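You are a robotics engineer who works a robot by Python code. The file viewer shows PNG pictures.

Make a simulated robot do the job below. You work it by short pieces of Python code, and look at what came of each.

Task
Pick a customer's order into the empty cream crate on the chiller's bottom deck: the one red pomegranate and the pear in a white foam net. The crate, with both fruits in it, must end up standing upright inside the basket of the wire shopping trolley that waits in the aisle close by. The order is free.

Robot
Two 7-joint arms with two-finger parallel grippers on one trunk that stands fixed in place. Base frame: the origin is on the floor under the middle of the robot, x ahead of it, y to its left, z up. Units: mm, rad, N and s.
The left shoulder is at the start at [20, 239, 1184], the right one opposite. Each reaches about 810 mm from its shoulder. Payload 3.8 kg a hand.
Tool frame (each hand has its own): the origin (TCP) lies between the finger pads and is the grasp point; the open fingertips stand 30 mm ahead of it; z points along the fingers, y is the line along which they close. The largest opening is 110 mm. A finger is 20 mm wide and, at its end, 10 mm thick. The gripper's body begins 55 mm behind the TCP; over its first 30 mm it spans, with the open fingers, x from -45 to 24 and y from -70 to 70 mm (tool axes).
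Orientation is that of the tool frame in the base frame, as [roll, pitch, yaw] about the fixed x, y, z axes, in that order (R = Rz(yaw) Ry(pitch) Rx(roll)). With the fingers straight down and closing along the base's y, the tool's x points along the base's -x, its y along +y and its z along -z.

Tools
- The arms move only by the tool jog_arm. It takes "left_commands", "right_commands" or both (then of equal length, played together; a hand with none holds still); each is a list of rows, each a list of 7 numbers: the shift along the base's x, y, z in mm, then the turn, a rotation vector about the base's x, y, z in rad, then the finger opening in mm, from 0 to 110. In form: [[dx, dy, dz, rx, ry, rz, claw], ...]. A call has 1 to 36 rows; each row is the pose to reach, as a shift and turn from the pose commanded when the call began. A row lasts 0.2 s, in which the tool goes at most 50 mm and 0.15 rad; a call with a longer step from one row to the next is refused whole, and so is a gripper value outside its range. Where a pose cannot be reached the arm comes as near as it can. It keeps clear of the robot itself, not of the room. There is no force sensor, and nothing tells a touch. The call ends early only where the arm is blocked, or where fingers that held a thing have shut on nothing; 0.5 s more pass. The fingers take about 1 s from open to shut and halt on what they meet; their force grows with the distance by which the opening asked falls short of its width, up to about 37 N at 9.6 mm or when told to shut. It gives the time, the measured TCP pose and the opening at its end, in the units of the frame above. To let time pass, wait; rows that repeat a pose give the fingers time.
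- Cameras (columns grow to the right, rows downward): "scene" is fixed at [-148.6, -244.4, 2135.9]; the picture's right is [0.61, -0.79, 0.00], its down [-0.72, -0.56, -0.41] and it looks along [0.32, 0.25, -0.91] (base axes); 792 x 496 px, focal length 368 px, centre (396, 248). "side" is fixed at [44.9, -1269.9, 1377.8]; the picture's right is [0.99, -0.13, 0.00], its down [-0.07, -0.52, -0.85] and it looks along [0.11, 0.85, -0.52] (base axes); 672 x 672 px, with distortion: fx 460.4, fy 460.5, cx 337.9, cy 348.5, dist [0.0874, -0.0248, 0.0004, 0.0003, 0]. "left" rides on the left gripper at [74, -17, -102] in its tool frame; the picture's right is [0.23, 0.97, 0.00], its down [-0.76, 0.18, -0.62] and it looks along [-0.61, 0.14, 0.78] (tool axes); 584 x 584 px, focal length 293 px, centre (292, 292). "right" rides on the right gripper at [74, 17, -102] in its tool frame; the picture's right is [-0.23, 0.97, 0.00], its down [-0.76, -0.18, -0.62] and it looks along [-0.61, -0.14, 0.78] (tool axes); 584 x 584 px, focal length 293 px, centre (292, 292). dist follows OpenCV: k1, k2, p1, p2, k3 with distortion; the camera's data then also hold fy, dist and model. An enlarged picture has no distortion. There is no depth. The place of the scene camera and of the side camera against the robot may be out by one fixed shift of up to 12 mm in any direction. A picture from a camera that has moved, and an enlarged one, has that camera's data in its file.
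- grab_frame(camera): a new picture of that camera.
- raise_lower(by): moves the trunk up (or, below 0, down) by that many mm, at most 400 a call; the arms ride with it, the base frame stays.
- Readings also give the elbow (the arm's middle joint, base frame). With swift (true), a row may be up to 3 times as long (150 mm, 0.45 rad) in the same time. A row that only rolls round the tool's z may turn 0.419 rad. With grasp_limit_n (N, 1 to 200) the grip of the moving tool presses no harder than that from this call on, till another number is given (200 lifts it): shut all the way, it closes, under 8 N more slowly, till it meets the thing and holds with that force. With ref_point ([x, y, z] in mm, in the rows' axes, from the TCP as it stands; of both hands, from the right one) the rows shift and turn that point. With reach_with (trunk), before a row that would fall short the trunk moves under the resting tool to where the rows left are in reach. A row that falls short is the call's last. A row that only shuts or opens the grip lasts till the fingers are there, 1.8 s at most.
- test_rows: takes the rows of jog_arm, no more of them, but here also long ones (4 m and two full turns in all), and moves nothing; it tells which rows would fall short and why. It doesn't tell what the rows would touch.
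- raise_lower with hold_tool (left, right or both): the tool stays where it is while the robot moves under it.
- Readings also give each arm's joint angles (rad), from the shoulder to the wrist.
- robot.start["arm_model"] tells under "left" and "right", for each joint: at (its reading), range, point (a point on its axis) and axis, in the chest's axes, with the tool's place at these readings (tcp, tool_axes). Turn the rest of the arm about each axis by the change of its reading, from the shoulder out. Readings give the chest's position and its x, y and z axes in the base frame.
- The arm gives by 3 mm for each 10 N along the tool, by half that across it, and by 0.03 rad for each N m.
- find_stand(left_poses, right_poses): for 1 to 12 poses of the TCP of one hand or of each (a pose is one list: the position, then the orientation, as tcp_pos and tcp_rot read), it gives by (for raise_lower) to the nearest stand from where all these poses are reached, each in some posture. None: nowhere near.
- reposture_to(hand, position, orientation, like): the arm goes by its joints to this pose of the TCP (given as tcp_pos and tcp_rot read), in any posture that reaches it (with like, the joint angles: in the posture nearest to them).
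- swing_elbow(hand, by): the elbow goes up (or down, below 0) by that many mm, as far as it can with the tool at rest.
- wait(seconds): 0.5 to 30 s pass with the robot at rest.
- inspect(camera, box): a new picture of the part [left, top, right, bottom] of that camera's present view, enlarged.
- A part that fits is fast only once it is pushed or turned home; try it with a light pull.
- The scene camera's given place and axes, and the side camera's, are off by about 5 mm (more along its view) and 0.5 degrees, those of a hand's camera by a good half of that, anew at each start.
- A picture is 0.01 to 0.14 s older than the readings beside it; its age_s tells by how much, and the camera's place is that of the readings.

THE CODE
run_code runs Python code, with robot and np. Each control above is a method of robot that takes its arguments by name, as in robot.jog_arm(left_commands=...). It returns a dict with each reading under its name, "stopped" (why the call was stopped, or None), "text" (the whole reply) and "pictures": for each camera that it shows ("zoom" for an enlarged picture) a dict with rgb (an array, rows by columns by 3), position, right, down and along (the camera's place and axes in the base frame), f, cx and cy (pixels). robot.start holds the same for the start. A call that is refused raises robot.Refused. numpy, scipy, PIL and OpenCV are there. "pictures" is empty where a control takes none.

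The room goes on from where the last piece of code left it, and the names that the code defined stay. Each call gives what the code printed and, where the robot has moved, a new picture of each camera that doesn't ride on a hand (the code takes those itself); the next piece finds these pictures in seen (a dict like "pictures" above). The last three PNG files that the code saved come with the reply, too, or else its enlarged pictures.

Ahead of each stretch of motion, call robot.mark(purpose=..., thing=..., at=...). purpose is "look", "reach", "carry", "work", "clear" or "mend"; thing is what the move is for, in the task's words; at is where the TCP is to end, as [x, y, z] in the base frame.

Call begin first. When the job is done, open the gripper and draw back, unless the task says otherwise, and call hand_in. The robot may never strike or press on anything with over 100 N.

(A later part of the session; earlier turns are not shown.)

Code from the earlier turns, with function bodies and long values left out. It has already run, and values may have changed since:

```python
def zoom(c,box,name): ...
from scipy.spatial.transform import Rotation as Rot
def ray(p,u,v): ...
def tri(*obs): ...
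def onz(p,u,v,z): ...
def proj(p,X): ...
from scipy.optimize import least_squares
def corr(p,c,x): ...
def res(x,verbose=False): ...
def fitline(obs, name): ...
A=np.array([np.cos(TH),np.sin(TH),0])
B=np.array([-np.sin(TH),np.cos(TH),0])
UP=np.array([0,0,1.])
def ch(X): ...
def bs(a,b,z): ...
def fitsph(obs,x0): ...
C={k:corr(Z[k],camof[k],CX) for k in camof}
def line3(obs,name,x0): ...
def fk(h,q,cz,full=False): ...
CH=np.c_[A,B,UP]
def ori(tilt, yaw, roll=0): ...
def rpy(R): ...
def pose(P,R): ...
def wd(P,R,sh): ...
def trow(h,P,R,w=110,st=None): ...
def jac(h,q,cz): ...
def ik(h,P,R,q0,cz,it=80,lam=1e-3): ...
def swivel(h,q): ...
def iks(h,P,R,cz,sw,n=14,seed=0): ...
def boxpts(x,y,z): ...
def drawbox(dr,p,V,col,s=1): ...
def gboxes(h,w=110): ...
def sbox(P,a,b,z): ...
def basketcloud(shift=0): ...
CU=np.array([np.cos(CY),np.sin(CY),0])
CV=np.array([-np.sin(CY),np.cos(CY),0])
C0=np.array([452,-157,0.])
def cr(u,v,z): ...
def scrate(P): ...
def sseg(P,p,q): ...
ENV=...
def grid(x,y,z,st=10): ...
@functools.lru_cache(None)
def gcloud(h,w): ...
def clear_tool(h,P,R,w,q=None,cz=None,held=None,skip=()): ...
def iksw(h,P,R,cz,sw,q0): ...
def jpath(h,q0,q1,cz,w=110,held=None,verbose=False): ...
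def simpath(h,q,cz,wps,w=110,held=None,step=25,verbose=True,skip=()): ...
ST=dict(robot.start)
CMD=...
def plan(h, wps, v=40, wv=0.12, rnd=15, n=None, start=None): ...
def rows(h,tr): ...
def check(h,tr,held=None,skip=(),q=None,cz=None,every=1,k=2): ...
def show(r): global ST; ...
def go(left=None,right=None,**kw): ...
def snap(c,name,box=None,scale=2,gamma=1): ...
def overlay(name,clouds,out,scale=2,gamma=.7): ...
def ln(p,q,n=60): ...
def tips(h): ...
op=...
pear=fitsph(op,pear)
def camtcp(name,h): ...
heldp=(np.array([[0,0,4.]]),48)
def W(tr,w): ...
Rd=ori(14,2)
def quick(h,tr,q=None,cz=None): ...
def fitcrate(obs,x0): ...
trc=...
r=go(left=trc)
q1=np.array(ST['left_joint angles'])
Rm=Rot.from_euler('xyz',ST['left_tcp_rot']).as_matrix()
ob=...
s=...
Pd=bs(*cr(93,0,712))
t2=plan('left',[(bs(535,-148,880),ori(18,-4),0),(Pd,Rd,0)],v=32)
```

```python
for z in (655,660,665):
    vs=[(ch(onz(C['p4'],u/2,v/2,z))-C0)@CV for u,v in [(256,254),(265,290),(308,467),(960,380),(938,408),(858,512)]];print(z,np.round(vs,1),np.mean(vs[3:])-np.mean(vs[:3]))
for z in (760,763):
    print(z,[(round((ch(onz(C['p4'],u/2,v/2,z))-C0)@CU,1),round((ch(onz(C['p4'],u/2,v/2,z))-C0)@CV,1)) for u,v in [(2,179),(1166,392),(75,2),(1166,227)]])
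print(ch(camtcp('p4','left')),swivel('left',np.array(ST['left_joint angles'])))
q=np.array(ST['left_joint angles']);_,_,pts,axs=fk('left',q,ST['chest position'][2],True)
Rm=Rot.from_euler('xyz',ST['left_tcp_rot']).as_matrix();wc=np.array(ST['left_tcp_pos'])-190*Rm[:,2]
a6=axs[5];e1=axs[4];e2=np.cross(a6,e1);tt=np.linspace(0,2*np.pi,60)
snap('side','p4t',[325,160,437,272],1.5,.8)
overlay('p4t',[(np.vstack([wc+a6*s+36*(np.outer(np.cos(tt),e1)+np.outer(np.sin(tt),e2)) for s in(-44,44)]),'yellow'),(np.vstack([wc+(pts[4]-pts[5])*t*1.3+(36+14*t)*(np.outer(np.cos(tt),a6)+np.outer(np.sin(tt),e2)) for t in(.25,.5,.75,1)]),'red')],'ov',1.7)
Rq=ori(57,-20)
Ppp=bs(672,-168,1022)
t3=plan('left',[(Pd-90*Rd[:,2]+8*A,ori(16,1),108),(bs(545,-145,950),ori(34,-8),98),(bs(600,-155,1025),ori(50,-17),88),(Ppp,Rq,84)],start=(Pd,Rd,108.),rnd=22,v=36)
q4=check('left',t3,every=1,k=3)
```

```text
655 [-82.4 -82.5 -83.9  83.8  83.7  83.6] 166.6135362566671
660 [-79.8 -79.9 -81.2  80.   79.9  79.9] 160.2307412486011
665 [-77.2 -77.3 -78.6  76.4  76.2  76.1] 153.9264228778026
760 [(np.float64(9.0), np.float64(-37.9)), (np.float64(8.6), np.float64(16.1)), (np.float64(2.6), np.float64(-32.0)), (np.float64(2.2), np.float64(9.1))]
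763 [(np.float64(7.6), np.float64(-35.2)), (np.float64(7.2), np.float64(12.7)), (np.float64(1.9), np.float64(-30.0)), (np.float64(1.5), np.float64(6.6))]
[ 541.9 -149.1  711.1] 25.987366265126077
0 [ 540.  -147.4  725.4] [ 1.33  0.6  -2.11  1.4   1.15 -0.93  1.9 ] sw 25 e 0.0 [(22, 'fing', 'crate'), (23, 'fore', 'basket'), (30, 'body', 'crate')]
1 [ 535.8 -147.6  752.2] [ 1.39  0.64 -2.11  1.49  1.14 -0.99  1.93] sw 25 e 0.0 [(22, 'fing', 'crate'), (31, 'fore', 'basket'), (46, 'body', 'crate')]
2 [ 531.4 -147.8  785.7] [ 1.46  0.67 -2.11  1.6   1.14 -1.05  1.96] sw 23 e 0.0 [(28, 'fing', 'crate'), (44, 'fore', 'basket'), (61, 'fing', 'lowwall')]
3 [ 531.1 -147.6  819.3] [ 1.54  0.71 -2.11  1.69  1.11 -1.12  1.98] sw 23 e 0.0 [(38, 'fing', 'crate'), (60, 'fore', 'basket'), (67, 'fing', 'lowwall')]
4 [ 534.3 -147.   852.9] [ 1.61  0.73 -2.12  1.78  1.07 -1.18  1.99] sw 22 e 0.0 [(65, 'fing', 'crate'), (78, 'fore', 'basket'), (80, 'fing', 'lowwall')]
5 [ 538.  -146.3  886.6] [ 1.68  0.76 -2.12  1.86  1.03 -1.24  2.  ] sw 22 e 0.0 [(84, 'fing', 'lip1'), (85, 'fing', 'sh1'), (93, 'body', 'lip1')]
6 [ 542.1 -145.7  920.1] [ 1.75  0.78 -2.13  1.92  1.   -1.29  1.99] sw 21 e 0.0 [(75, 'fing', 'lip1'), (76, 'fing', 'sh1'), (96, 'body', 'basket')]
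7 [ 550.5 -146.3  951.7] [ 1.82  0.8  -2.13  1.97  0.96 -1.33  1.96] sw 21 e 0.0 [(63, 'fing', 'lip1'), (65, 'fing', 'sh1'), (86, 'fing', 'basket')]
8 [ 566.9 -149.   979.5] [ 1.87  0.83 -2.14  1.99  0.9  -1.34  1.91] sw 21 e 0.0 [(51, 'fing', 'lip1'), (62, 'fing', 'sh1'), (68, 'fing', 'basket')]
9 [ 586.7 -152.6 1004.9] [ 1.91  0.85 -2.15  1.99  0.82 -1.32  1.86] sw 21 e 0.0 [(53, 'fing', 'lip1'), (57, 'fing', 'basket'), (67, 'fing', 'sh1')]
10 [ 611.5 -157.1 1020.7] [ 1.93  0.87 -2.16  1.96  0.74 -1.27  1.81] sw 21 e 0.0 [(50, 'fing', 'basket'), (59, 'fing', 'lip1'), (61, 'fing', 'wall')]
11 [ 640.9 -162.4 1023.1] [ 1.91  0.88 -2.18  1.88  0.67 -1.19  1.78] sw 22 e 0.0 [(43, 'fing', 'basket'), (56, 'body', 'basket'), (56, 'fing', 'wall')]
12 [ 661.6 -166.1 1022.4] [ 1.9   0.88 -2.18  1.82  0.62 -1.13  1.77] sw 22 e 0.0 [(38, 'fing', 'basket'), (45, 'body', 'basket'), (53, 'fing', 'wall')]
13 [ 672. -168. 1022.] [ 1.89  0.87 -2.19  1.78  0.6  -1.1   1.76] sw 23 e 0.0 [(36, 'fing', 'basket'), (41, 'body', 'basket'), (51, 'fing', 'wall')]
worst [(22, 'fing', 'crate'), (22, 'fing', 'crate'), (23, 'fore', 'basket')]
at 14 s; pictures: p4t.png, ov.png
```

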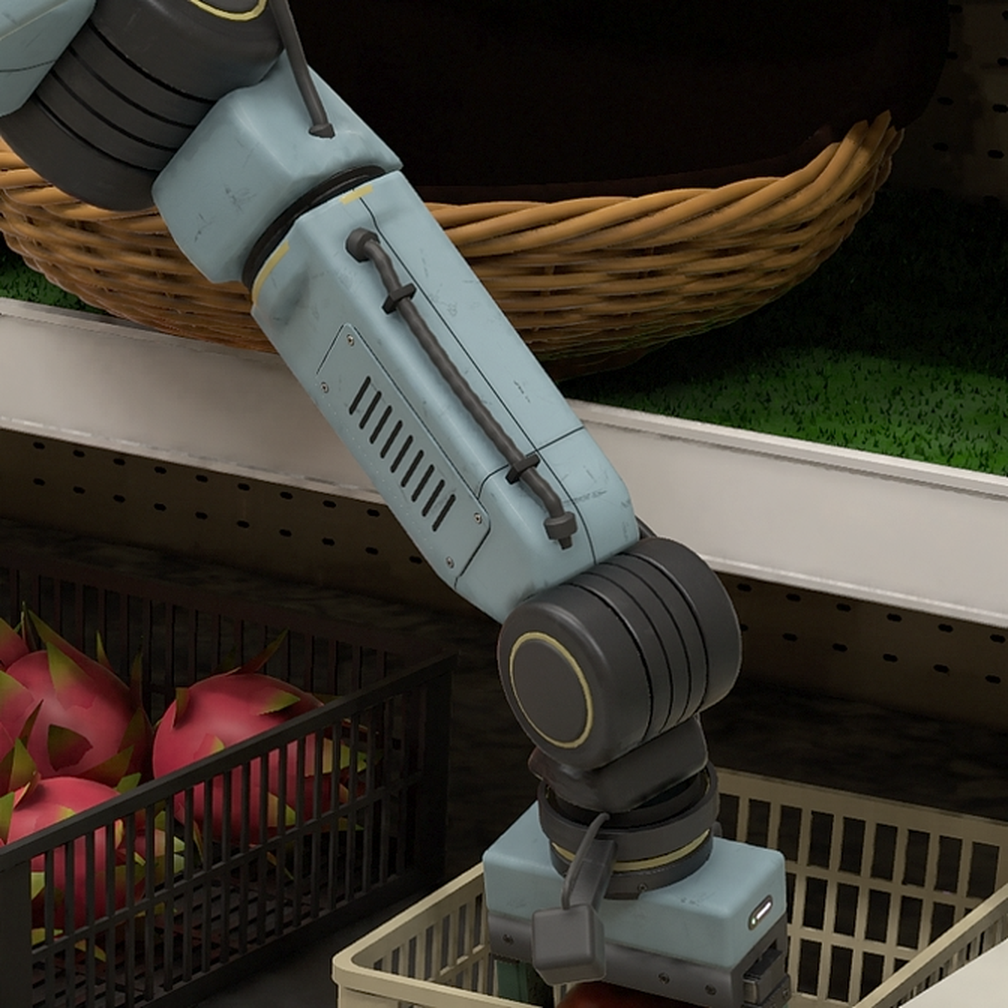

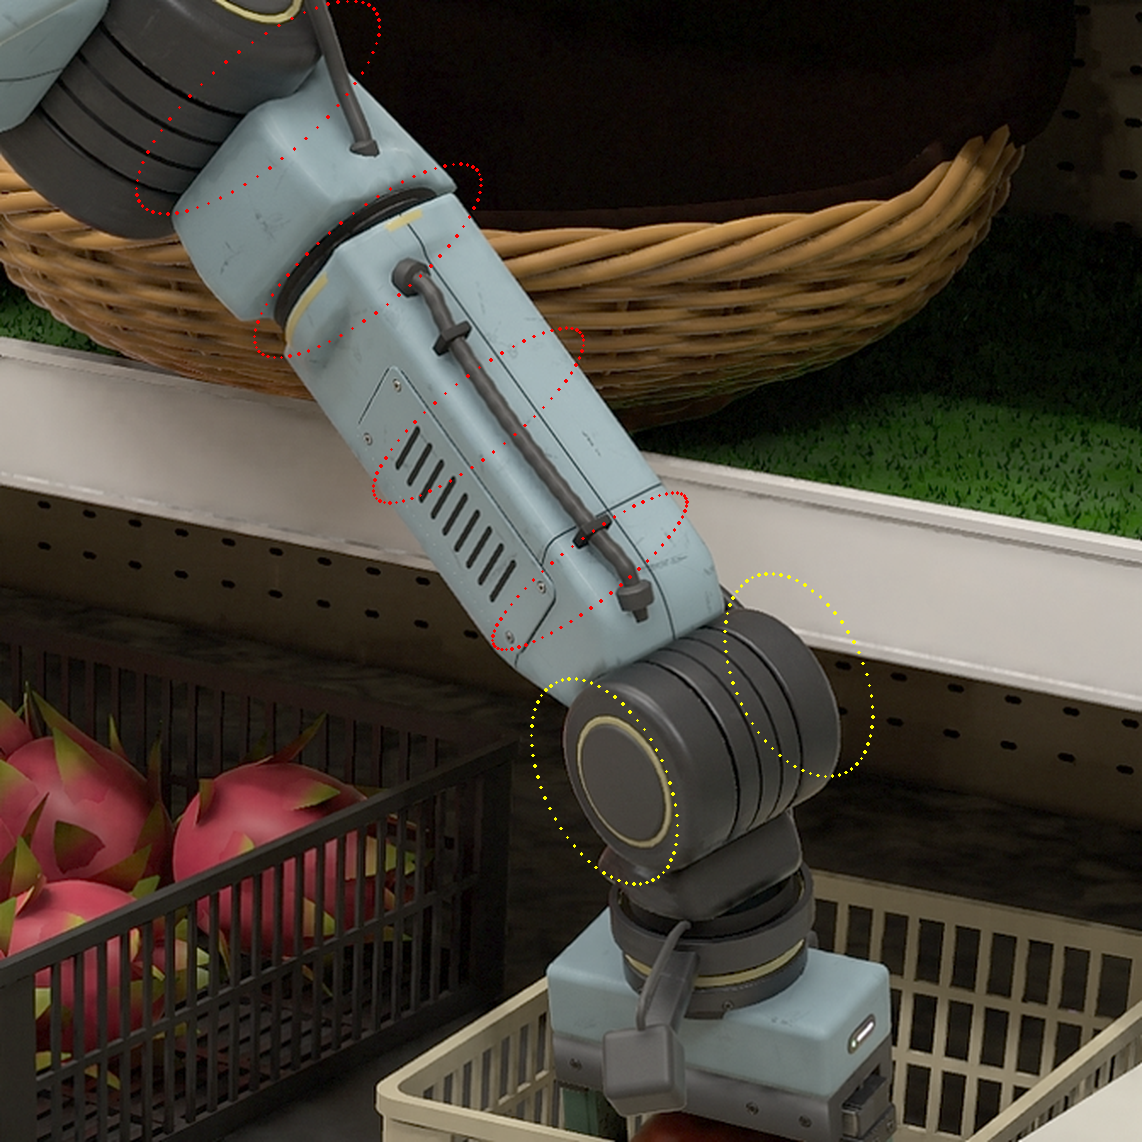

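```python
import inspect as _i
def clear_tool(h,P,R,w,q=None,cz=None,held=None,skip=()):
    parts={k:((V@R.T+P)@CH,0) for k,V in gcloud(h,int(w)).items()}
    if held is not None:parts['held']=(((held[0]@R.T)+P)@CH,held[1])
    if q is None:parts['wrist']=(((P-190*R[:,2])@CH)[None],45)
    else:
        _,_,pts,axs=fk(h,q,cz,True);t=np.linspace(0.12,1,14)[:,None];t0=np.linspace(0,1,14)[:,None]
        a6=axs[5];e1=axs[4];e2=np.cross(a6,e1);tt=np.linspace(0,2*np.pi,24,endpoint=False)
        parts['wrist']=(np.vstack([pts[5]+a6*s+r*(np.outer(np.cos(tt),e1)+np.outer(np.sin(tt),e2)) for s,r in((-48,10),(-35,34),(0,34),(35,34),(48,10))])@CH,0)
        parts['fore']=((pts[5]+(pts[4]-pts[5])*t*1.3)@CH,38+10*t[:,0]);parts['elbow']=((pts[3]@CH)[None],66);parts['upper']=((pts[1]+(pts[3]-pts[1])*t0)@CH,52)
    out=[]
    for k,(V,r) in parts.items():
        for n,f in ENV.items():
            if n in skip or (k,n) in skip:continue
            out.append((round(float((f(V)-r).min())),k,n))
    return sorted(out)
Pd=Pd-3.5*UP
robot.mark(purpose='clear',thing='red pomegranate',at=[float(v) for v in Pd])
go(left=[(Pd,Rd,0.),(Pd,Rd,108.)])
t3=plan('left',[(Pd-90*Rd[:,2]+8*A,ori(16,1),108),(bs(545,-145,950),ori(34,-8),98),(bs(600,-155,1025),ori(50,-17),84),(Ppp,Rq,84)],rnd=22,v=36)
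robot.mark(purpose='reach',thing='pear in a white foam net',at=[float(v) for v in pear[:3]-8*Rq[:,2]])
go(left=t3);print('sw',swivel('left',np.array(ST['left_joint angles'])))
snap('left','p5',scale=2,gamma=.7);snap('right','p5r',scale=2,gamma=.8);snap('side','p5s',[345,225,457,337],1,.8);
```

```text
clock: 14.9
left_tcp_pos: [488.8, 277.7, 708.6]
left_tcp_rot: [3.14, 0.247, -2.326]
left_width: 108.2
left_joint angles: [1.295, 0.574, -2.112, 1.332, 1.157, -0.906, 1.876]
left_elbow: [289.3, 391.3, 1090.1]
right_tcp_pos: [417.3, 57.6, 1230.9]
right_tcp_rot: [3.141, 0.0, 3.141]
right_width: 109.8
right_joint angles: [1.981, -0.026, -1.365, 1.164, -1.253, 1.897, -1.855]
right_elbow: [314.1, -199.0, 1315.2]
left joints allow a turn about the tool's z of: [4.887, -1.222]
trunk travel left (down, up): [-281.0, 289.0]
chest position: [-0.4, 1.0, 1183.1]
chest axes: [[1.0, 0.0, 0.0], [0.0, 1.0, 0.0], [0.0, 0.0, 1.0]]
stopped: None
left ch [ 542.  -149.3  708.6] err [-0.1 -2.   0.1] [ 0.09 -0.15 -0.25] elbow [ 481.3   72.1 1090.1]
right ch [ 335.8 -254.3 1230.9] err [ 0.1 -0.1  0. ] [0. 0. 0.] elbow [  81.4 -362.8 1315.2]
clock: 18.2
left_tcp_pos: [594.1, 356.2, 1023.1]
left_tcp_rot: [3.141, 0.991, -2.71]
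left_width: 84.4
left_joint angles: [1.841, 0.894, -2.121, 1.782, 0.586, -1.119, 1.724]
left_elbow: [240.4, 476.8, 1228.7]
right_tcp_pos: [417.2, 57.7, 1230.8]
right_tcp_rot: [3.141, 0.0, 3.141]
right_width: 109.8
right_joint angles: [1.977, -0.024, -1.367, 1.171, -1.255, 1.894, -1.852]
right_elbow: [310.5, -205.1, 1317.2]
left joints allow a turn about the tool's z of: [4.887, -3.142]
trunk travel left (down, up): [-281.0, 289.0]
chest position: [0.4, -1.1, 1184.7]
chest axes: [[1.0, 0.0, 0.0001], [0.0, 1.0, -0.0001], [-0.0001, 0.0001, 1.0]]
stopped: None
left ch [ 672.  -168.2 1023.1] err [-0.  -0.2  1.1] [ 0.09  0.2  -0.24] elbow [ 507.1  167.2 1228.7]
right ch [ 335.8 -254.2 1230.8] err [ 0.1  0.1 -0.1] [0. 0. 0.] elbow [  74.5 -364.6 1317.2]
sw 20.176998689124574
at 18 s; pictures: scene, side, p5.png, p5r.png, p5s.png
```

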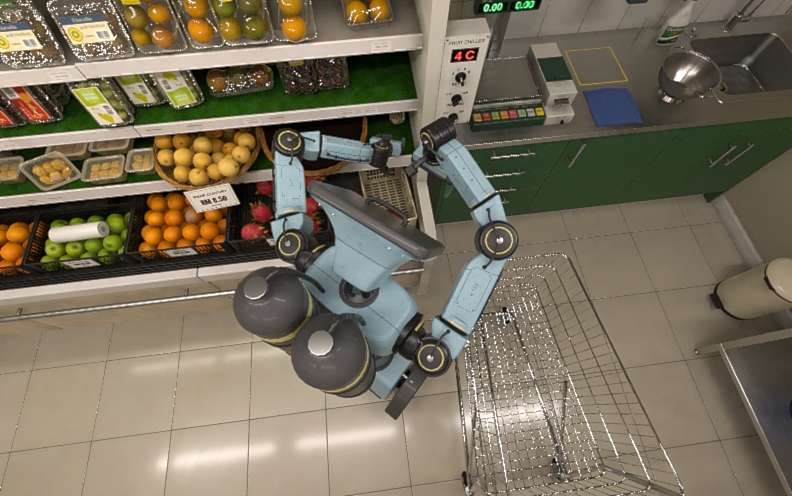

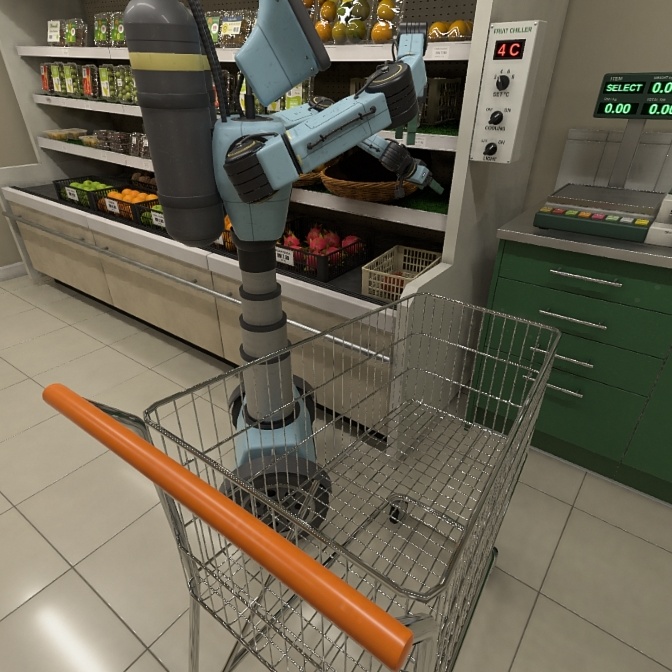

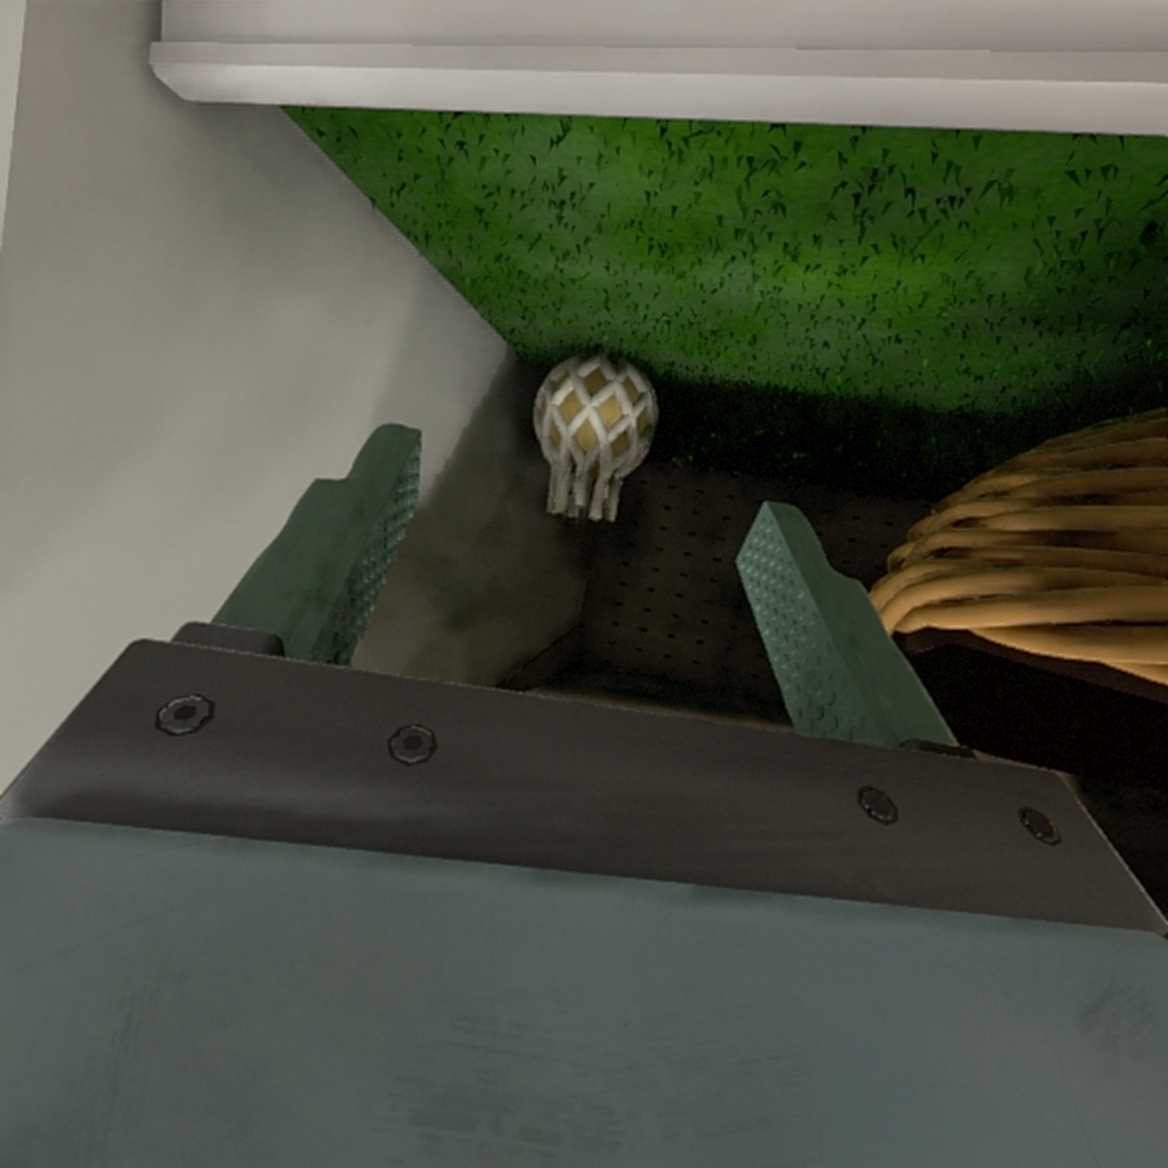

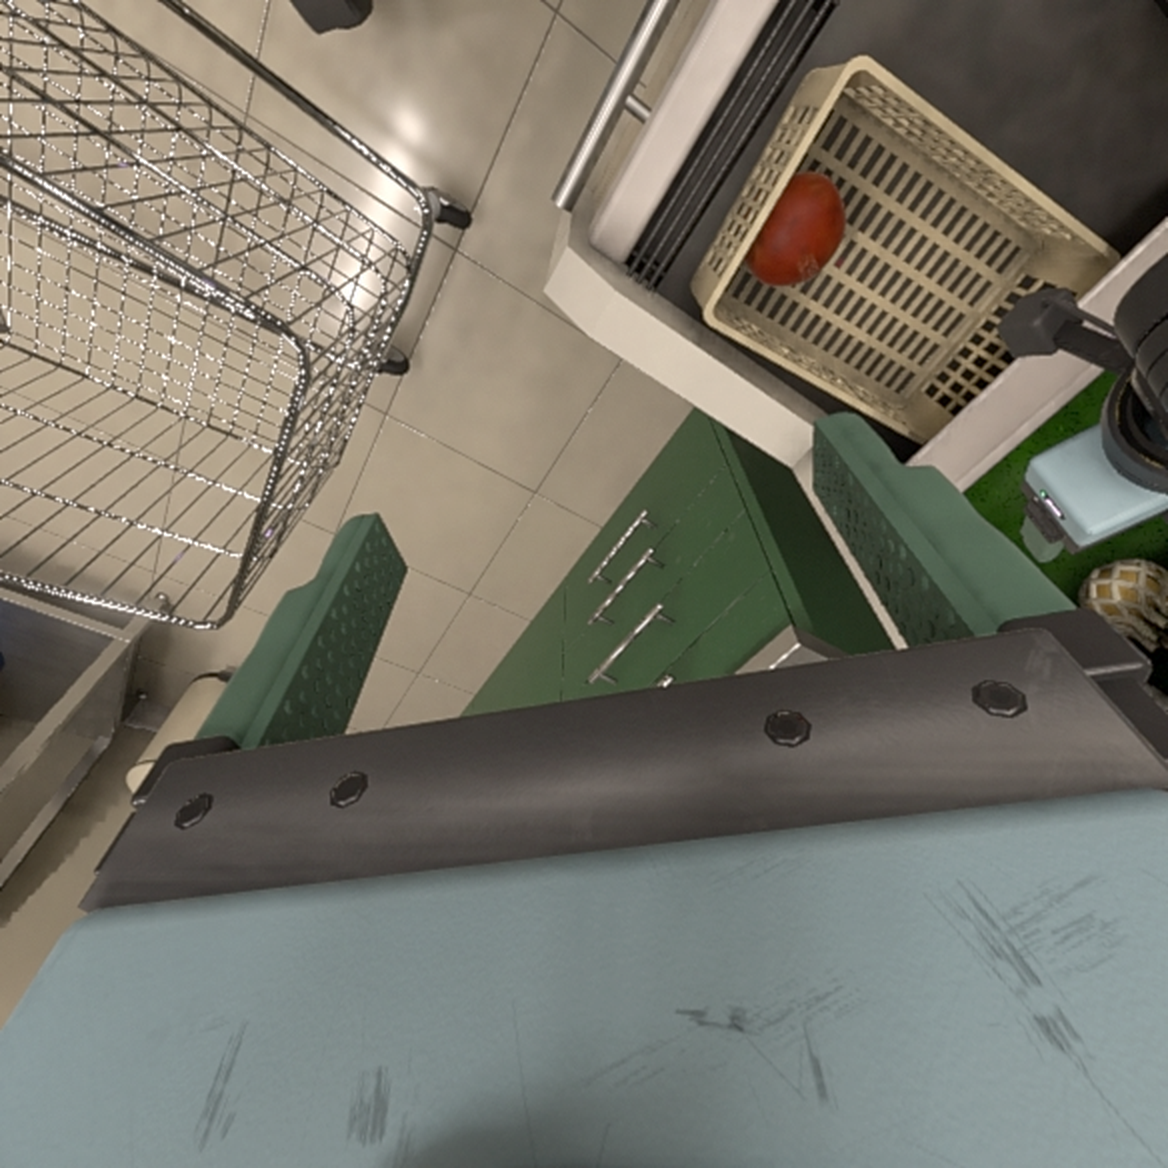

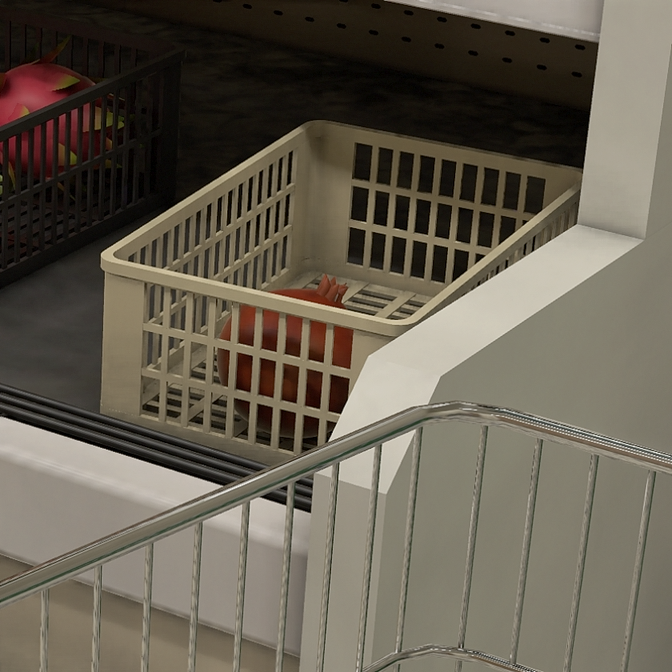

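```python
snap('left','p5z',[245,165,355,275],2,.6)
snap('right','p5y',[500,250,584,334],1.5,.6)
print(ch(camtcp('p5','left')),ch(CMD['left'][0]))
def onb(p,u,v,b):
    o,d=ray(p,u,v);return ch(o+d*(b-o@B)/(d@B))
for u,v in [(282,107),(400,230),(520,355)]:print(onb(C['p5'],u/2,v/2,-278),ch(onz(C['p5'],u/2,v/2,918)))
line3([('p5',141,53.5),('p5',200,115),('p5',260,177.5),('k',560,228),('k',610,494),('g',549,3),('g',570,118),('c',438,208),('c',471,393)],'shelf-wall edge',[-278,918,0,0])
fitline([('g',200,184),('g',548,147),('i',5,425),('r2',165,186),('r2',383,1),('l1',240,522),('l1',440,422),('p5',141,53),('p5',583,67.5),('p1',583,127)],'lip1 back top')
overlay('p5',[(basketcloud()[:400]@CH.T,'cyan'),(ln((663,-280,934),(663,500,934),200),'red'),(ln((663,-278,918),(1100,-278,918)),'red'),(ln((706,-278,1129),(1100,-278,1129)),'red'),(tips('left'),'yellow'),(pear[:3],'red')],'ov',2,.5)
```

```text
[ 670.9 -168.6 1022.4] [ 672. -168. 1022.]
[ 689.8 -278.   916.7] [ 688.  -276.2  918. ]
[ 749.8 -278.   916.3] [ 746.3 -275.6  918. ]
[ 885.2 -278.   915.2] [ 875.8 -274.1  918. ]
shelf-wall edge [-268.62  928.76   -0.01   -0.01] [-0.   0.  -0.  -0.2  0.5 -0.5 -0.2  0.2  0.2]
lip1 back top 44.93 [659.3 936.6] [-0.1  0.5  1.  -1.8 -1.4  1.7 -0.3  1.1 -0.1 -0.5]
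at 18 s; pictures: p5z.png, p5y.png, ov.png
```

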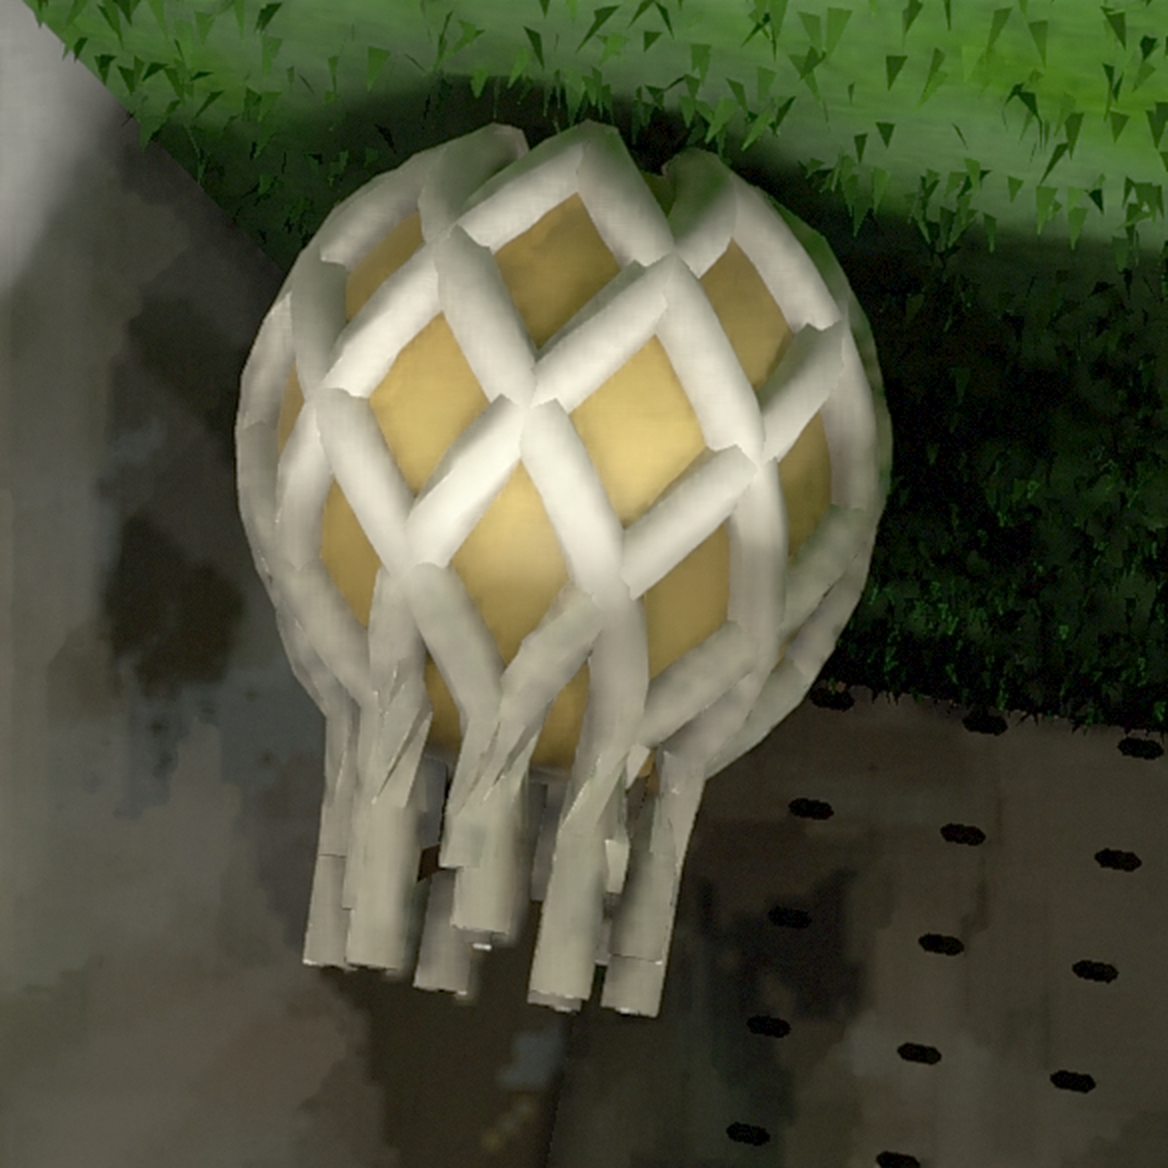

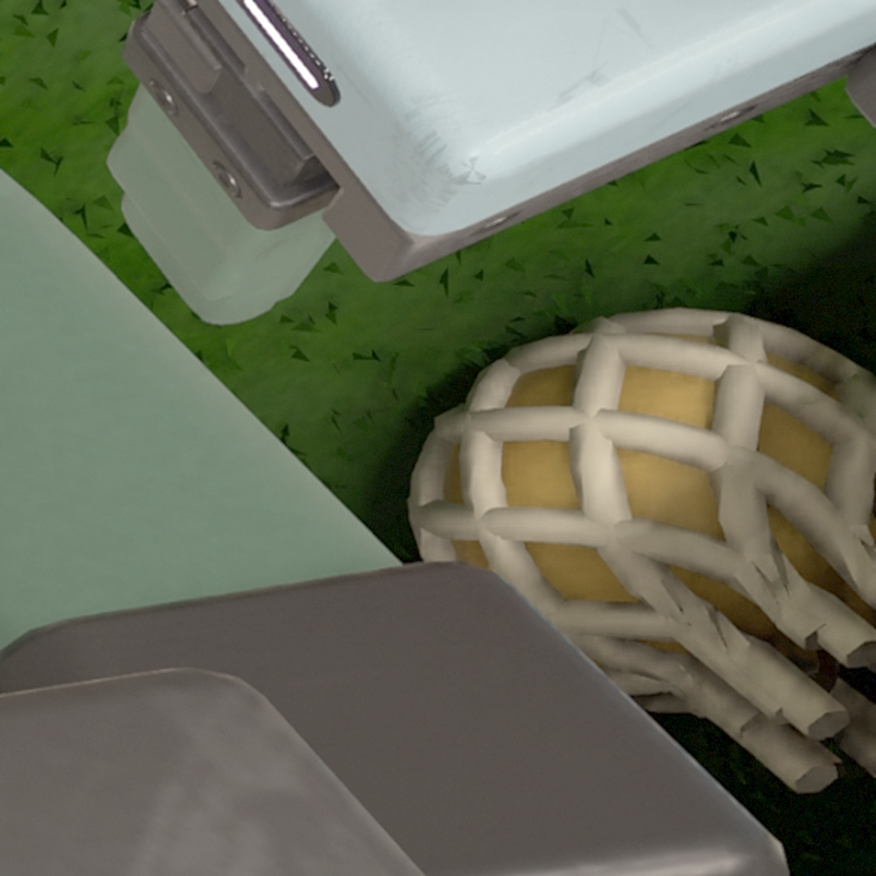

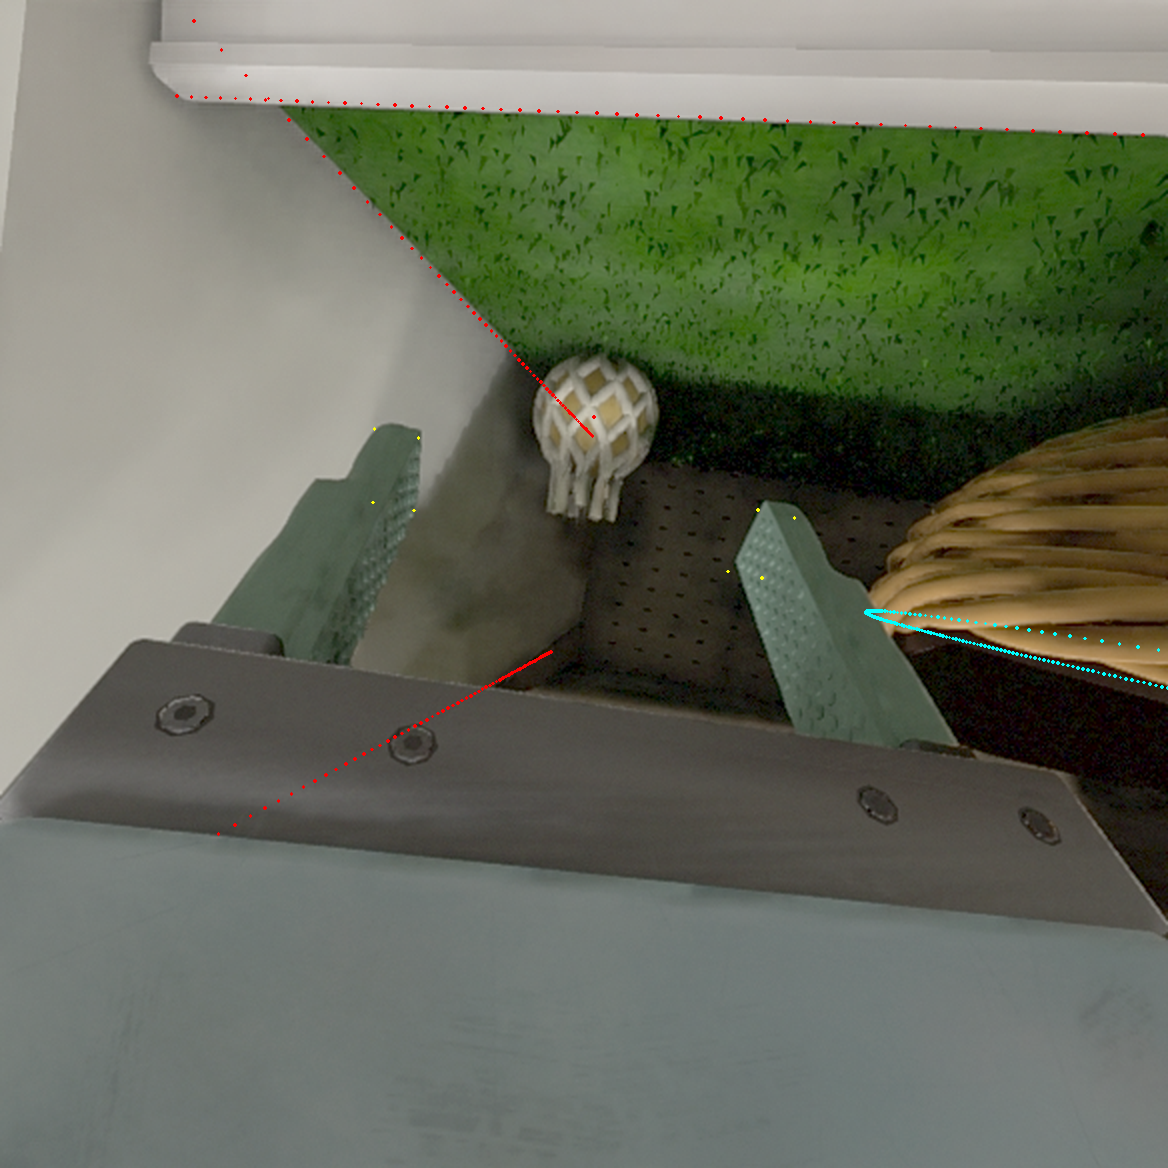

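```python
o5=[('p5z',u/2,v/2) for u,v in [(236,440),(245,360),(300,255),(380,178),(500,124),(590,120),(740,178),(825,238),(875,350),(891,450),(868,580),(805,700),(255,560),(298,680)]]
pear=fitsph(op+o5,pear)
ENV['wall']=lambda P:sbox(P,(629,1200),(-323,-277),(0,2000))
ENV['sh1']=lambda P:sbox(P,(648,1200),(-280,1500),(880,920));ENV['lip1']=lambda P:sbox(P,(645,662),(-280,1500),(880,937))
for tilt,yaw,back in [(55,-18,8),(56,-20,8),(57,-20,8),(56,-20,12),(56,-16,12),(58,-22,8)]:
    Rg=ori(tilt,yaw);Pq=pear[:3]-back*Rg[:,2]+1.0*B
    t4=plan('left',[(Pq-bs(62,-15,-25),Rg,80),(Pq,Rg,80)],v=24,rnd=15)
    print(tilt,yaw,back,ch(Pq),robot.test_rows(left_commands=rows('left',t4))['text'])
    q5=check('left',t4,every=0);print(q5,clear_tool('left',Pq,Rg,80,q5,1184)[:7])
```

```text
[758.8 449.9 951.3  32.6] [ 854.7 -218.4  951.3] [-1.7 -0.3  0.2  0.3 -0.3  0.6  0.2  2.   1.9  1.2  1.1 -1.5 -0.2 -1.  -2.2  3.  -0.9 -0.4 -0.7 -0.7 -0.4 -0.4 -0.6  0.8  0.2  0.1 -0.   0.8 -1.4  0.3]
55 -18 8 [ 848.5 -215.4  955.9] every row is in reach
worst [(5, 'fing', 'wall'), (6, 'fing', 'wall'), (9, 'fing', 'wall')]
[ 1.44  0.37 -1.99  0.34  1.24 -0.5   0.92] [(5, 'fing', 'wall'), (10, 'fing', 'sh1'), (13, 'body', 'wall'), (13, 'wrist', 'sh2'), (17, 'cam', 'sh1'), (20, 'fore', 'sh2'), (35, 'cam', 'lip1')]
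56 -20 8 [ 848.5 -215.1  955.8] every row is in reach
worst [(4, 'fing', 'wall'), (6, 'fing', 'wall'), (9, 'fing', 'wall')]
[ 1.46  0.42 -2.04  0.43  1.2  -0.47  0.99] [(4, 'fing', 'wall'), (11, 'fing', 'sh1'), (15, 'cam', 'sh1'), (16, 'body', 'wall'), (16, 'wrist', 'sh2'), (21, 'fore', 'sh2'), (36, 'cam', 'lip1')]
57 -20 8 [ 848.4 -215.1  955.7] every row is in reach
worst [(4, 'fing', 'wall'), (6, 'fing', 'wall'), (9, 'fing', 'wall')]
[ 1.47  0.43 -2.06  0.46  1.14 -0.46  1.06] [(4, 'fing', 'wall'), (11, 'fing', 'sh1'), (12, 'cam', 'sh1'), (16, 'body', 'wall'), (19, 'wrist', 'sh2'), (24, 'fore', 'sh2'), (36, 'cam', 'lip1')]
56 -20 12 [ 845.4 -214.   958. ] every row is in reach
worst [(6, 'fing', 'wall'), (7, 'fing', 'wall'), (10, 'fing', 'wall')]
[ 1.49  0.45 -2.07  0.51  1.14 -0.48  1.07] [(6, 'fing', 'wall'), (13, 'fing', 'sh1'), (14, 'wrist', 'sh2'), (17, 'body', 'wall'), (17, 'cam', 'sh1'), (20, 'fore', 'sh2'), (33, 'cam', 'lip1')]
56 -16 12 [ 845.1 -214.7  958. ] every row is in reach
worst [(6, 'fing', 'wall'), (7, 'fing', 'wall'), (11, 'fing', 'wall')]
[ 1.47  0.41 -2.03  0.45  1.1  -0.54  1.12] [(6, 'fing', 'wall'), (13, 'body', 'wall'), (13, 'fing', 'sh1'), (16, 'wrist', 'sh2'), (17, 'cam', 'sh1'), (22, 'fore', 'sh2'), (32, 'cam', 'lip1')]
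58 -22 8 [ 848.4 -214.9  955.5] every row is in reach
worst [(4, 'fing', 'wall'), (6, 'fing', 'wall'), (9, 'cam', 'sh1')]
[ 1.48  0.45 -2.1   0.51  1.11 -0.42  1.11] [(4, 'fing', 'wall'), (9, 'cam', 'sh1'), (11, 'fing', 'sh1'), (18, 'body', 'wall'), (23, 'wrist', 'sh2'), (26, 'fore', 'sh2'), (34, 'fore', 'basket')]
at 18 s; pictures: scene, side
```

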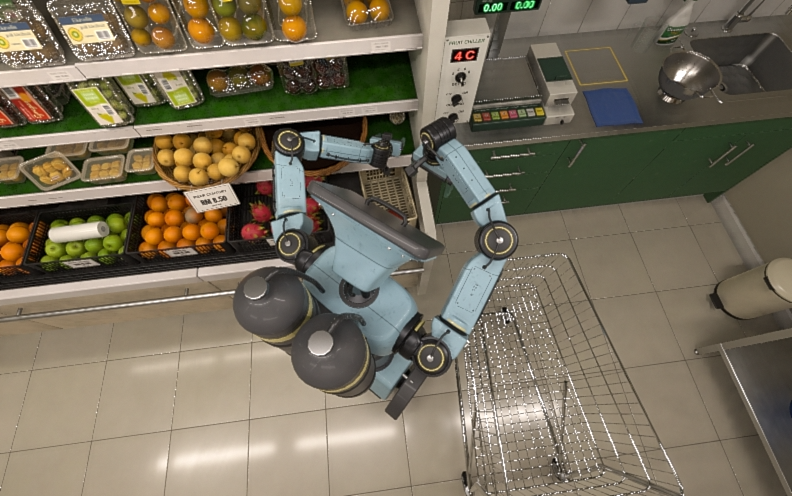

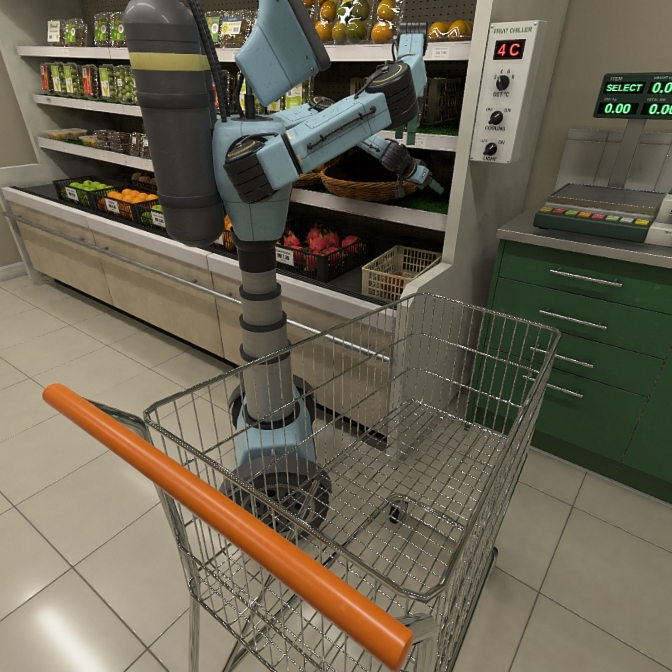

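```python
Rg=ori(56.5,-18);Pq=pear[:3]-10*Rg[:,2]+1.5*B
t4=plan('left',[(Pq-bs(62,-19,-24),Rg,80),(Pq,Rg,80)],v=22,rnd=15);t4=W(t4,80.)
check('left',t4,every=2,k=4)
robot.mark(purpose='reach',thing='pear in a white foam net',at=[float(v) for v in Pq])
go(left=t4)
snap('left','p6',scale=2,gamma=.6);print(ch(camtcp('p6','left')),ch(CMD['left'][0]));snap('side','p6s',[360,110,472,222],1,.7);
```

```text
0 [ 679.8 -169.9 1019.2] [ 1.83  0.88 -2.12  1.75  0.59 -1.1   1.72] sw 21 e 0.0 [(38, 'body', 'basket'), (38, 'fing', 'basket'), (50, 'body', 'sh2'), (50, 'fing', 'wall')]
2 [ 714.7 -178.3 1006.4] [ 1.78  0.83 -2.12  1.58  0.61 -1.    1.69] sw 22 e 0.0 [(28, 'body', 'basket'), (34, 'fing', 'basket'), (41, 'body', 'sh2'), (41, 'fing', 'wall')]
4 [ 753.5 -187.8  992.2] [ 1.72  0.76 -2.12  1.36  0.65 -0.88  1.64] sw 24 e 0.0 [(26, 'body', 'basket'), (32, 'fing', 'wall'), (33, 'fing', 'basket'), (37, 'cam', 'lip1')]
6 [ 792.1 -197.7  977.9] [ 1.65  0.67 -2.12  1.1   0.73 -0.74  1.55] sw 27 e 0.1 [(18, 'cam', 'lip1'), (22, 'fing', 'wall'), (24, 'body', 'basket'), (29, 'wrist', 'sh2')]
8 [ 829.  -208.9  963.7] [ 1.56  0.53 -2.1   0.76  0.91 -0.59  1.36] sw 29 e 0.0 [(11, 'fing', 'wall'), (13, 'wrist', 'sh2'), (18, 'cam', 'lip1'), (19, 'fing', 'sh1')]
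10 [ 846.8 -214.3  956.8] [ 1.47  0.42 -2.05  0.46  1.11 -0.5   1.1 ] sw 28 e 0.1 [(6, 'fing', 'wall'), (12, 'fing', 'sh1'), (14, 'cam', 'sh1'), (15, 'body', 'wall')]
worst [(6, 'fing', 'wall'), (7, 'fing', 'wall'), (11, 'cam', 'lip1')]
clock: 20.7
left_tcp_pos: [751.1, 446.6, 958.4]
left_tcp_rot: [3.14, 0.988, -2.673]
left_width: 80.9
left_joint angles: [1.464, 0.428, -2.011, 0.469, 1.073, -0.51, 1.101]
left_elbow: [322.7, 348.6, 1138.3]
right_tcp_pos: [417.4, 57.6, 1230.9]
right_tcp_rot: [3.141, 0.0, 3.141]
right_width: 109.8
right_joint angles: [1.979, -0.024, -1.367, 1.168, -1.255, 1.894, -1.854]
right_elbow: [315.3, -201.4, 1316.6]
left joints allow a turn about the tool's z of: [4.189, -1.92]
trunk travel left (down, up): [-281.0, 289.0]
chest position: [0.6, -0.7, 1184.4]
chest axes: [[1.0, 0.0, -0.0001], [0.0, 1.0, 0.0], [0.0001, 0.0, 1.0]]
stopped: None
left ch [ 846.9 -215.3  958.4] err [ 0.1 -1.   1.6] [ 0.01 -0.12 -0.08] elbow [ 474.7   18.3 1138.3]
right ch [ 335.9 -254.4 1230.9] err [ 0.1 -0.1  0. ] [0. 0. 0.] elbow [  80.5 -365.4 1316.6]
[ 846.6 -216.2  957.4] [ 846.8 -214.3  956.8]
at 21 s; pictures: scene, side, p6.png, p6s.png
```

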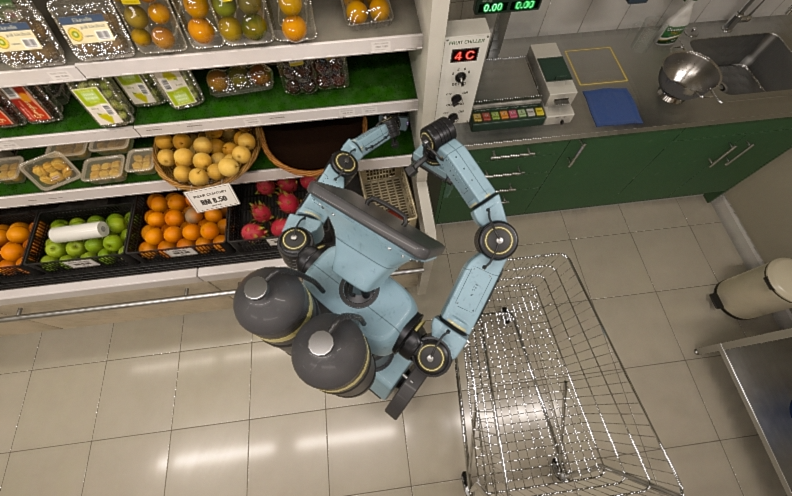

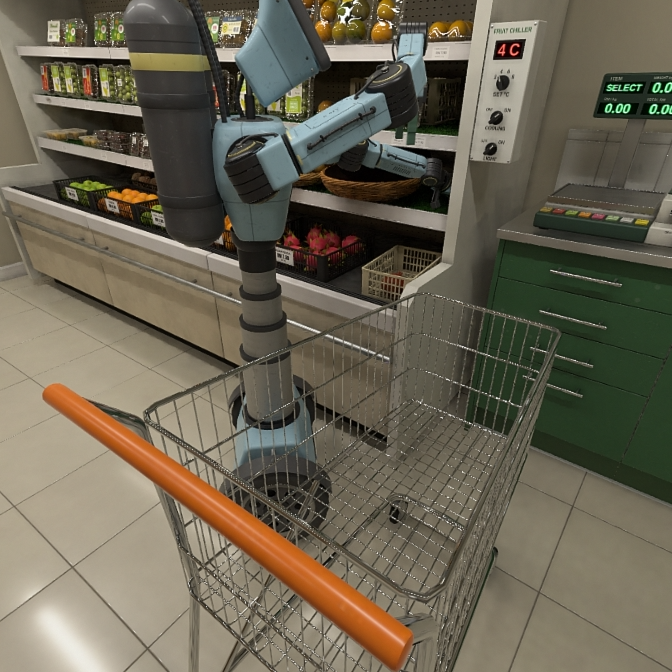

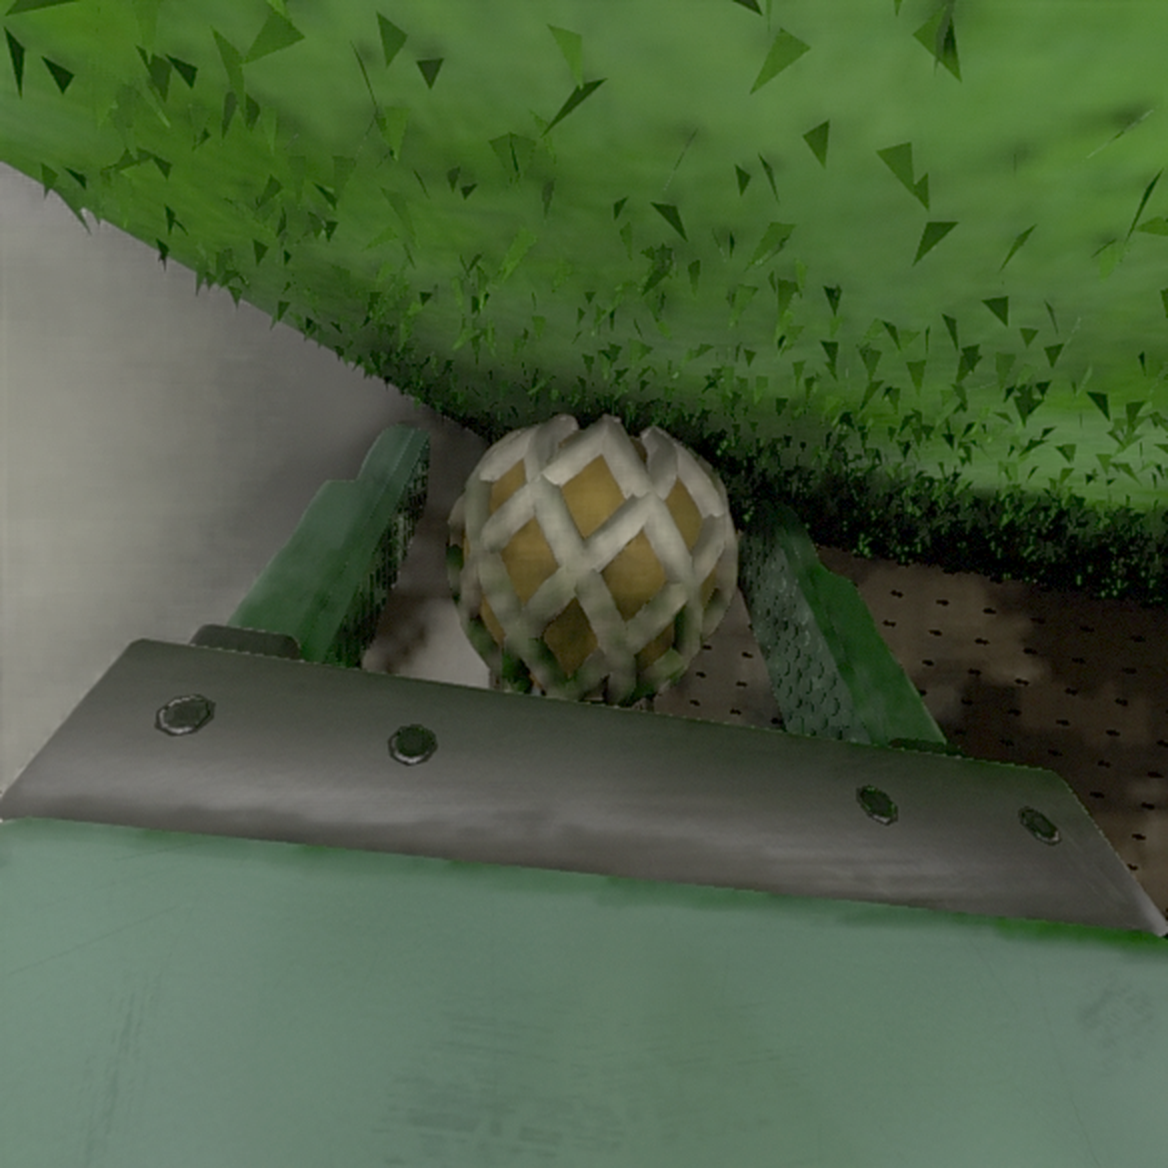

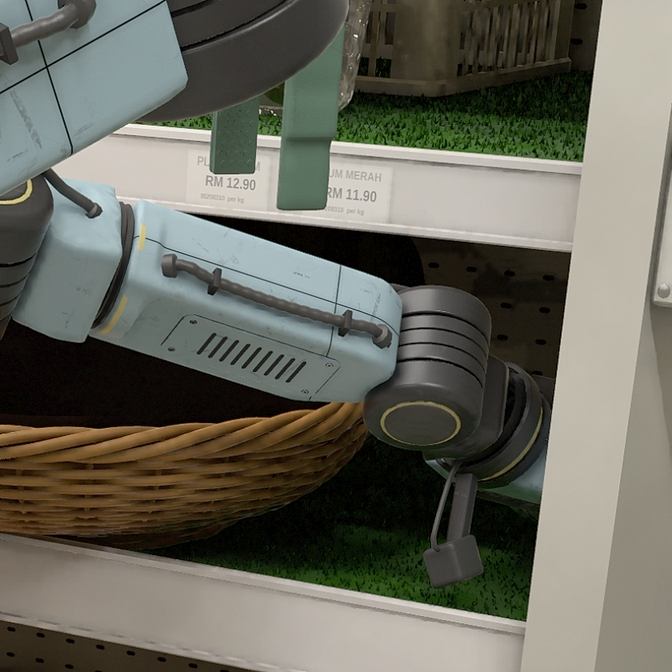

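```python
go(left=[(Pq,Rg,0.)],grasp_limit_n=15)
snap('left','p7',scale=2,gamma=.6);snap('right','p7r',[330,50,470,190],1.5,.7);snap('scene','p7s',[350,165,430,215],1,.7);
```

```text
clock: 22.5
left_tcp_pos: [751.0, 446.7, 958.6]
left_tcp_rot: [-3.141, 0.988, -2.673]
left_width: 60.2
left_joint angles: [1.464, 0.428, -2.011, 0.471, 1.072, -0.51, 1.103]
left_elbow: [320.7, 347.3, 1138.2]
right_tcp_pos: [417.3, 57.6, 1230.9]
right_tcp_rot: [3.141, 0.0, 3.141]
right_width: 109.8
right_joint angles: [1.977, -0.024, -1.367, 1.168, -1.255, 1.894, -1.854]
right_elbow: [315.3, -201.4, 1316.6]
left joints allow a turn about the tool's z of: [4.189, -1.92]
trunk travel left (down, up): [-281.0, 289.0]
chest position: [0.5, -0.7, 1184.4]
chest axes: [[1.0, 0.0, 0.0], [0.0, 1.0, 0.0], [0.0, 0.0, 1.0]]
stopped: None
left ch [ 846.9 -215.2  958.6] err [ 0.1 -0.8  1.8] [-0.05 -0.1  -0.18] elbow [ 472.3   18.8 1138.2]
right ch [ 335.8 -254.3 1230.9] err [ 0.1 -0.1  0. ] [0. 0. 0.] elbow [  80.5 -365.4 1316.6]
at 23 s; pictures: scene, side, p7.png, p7r.png, p7s.png
```

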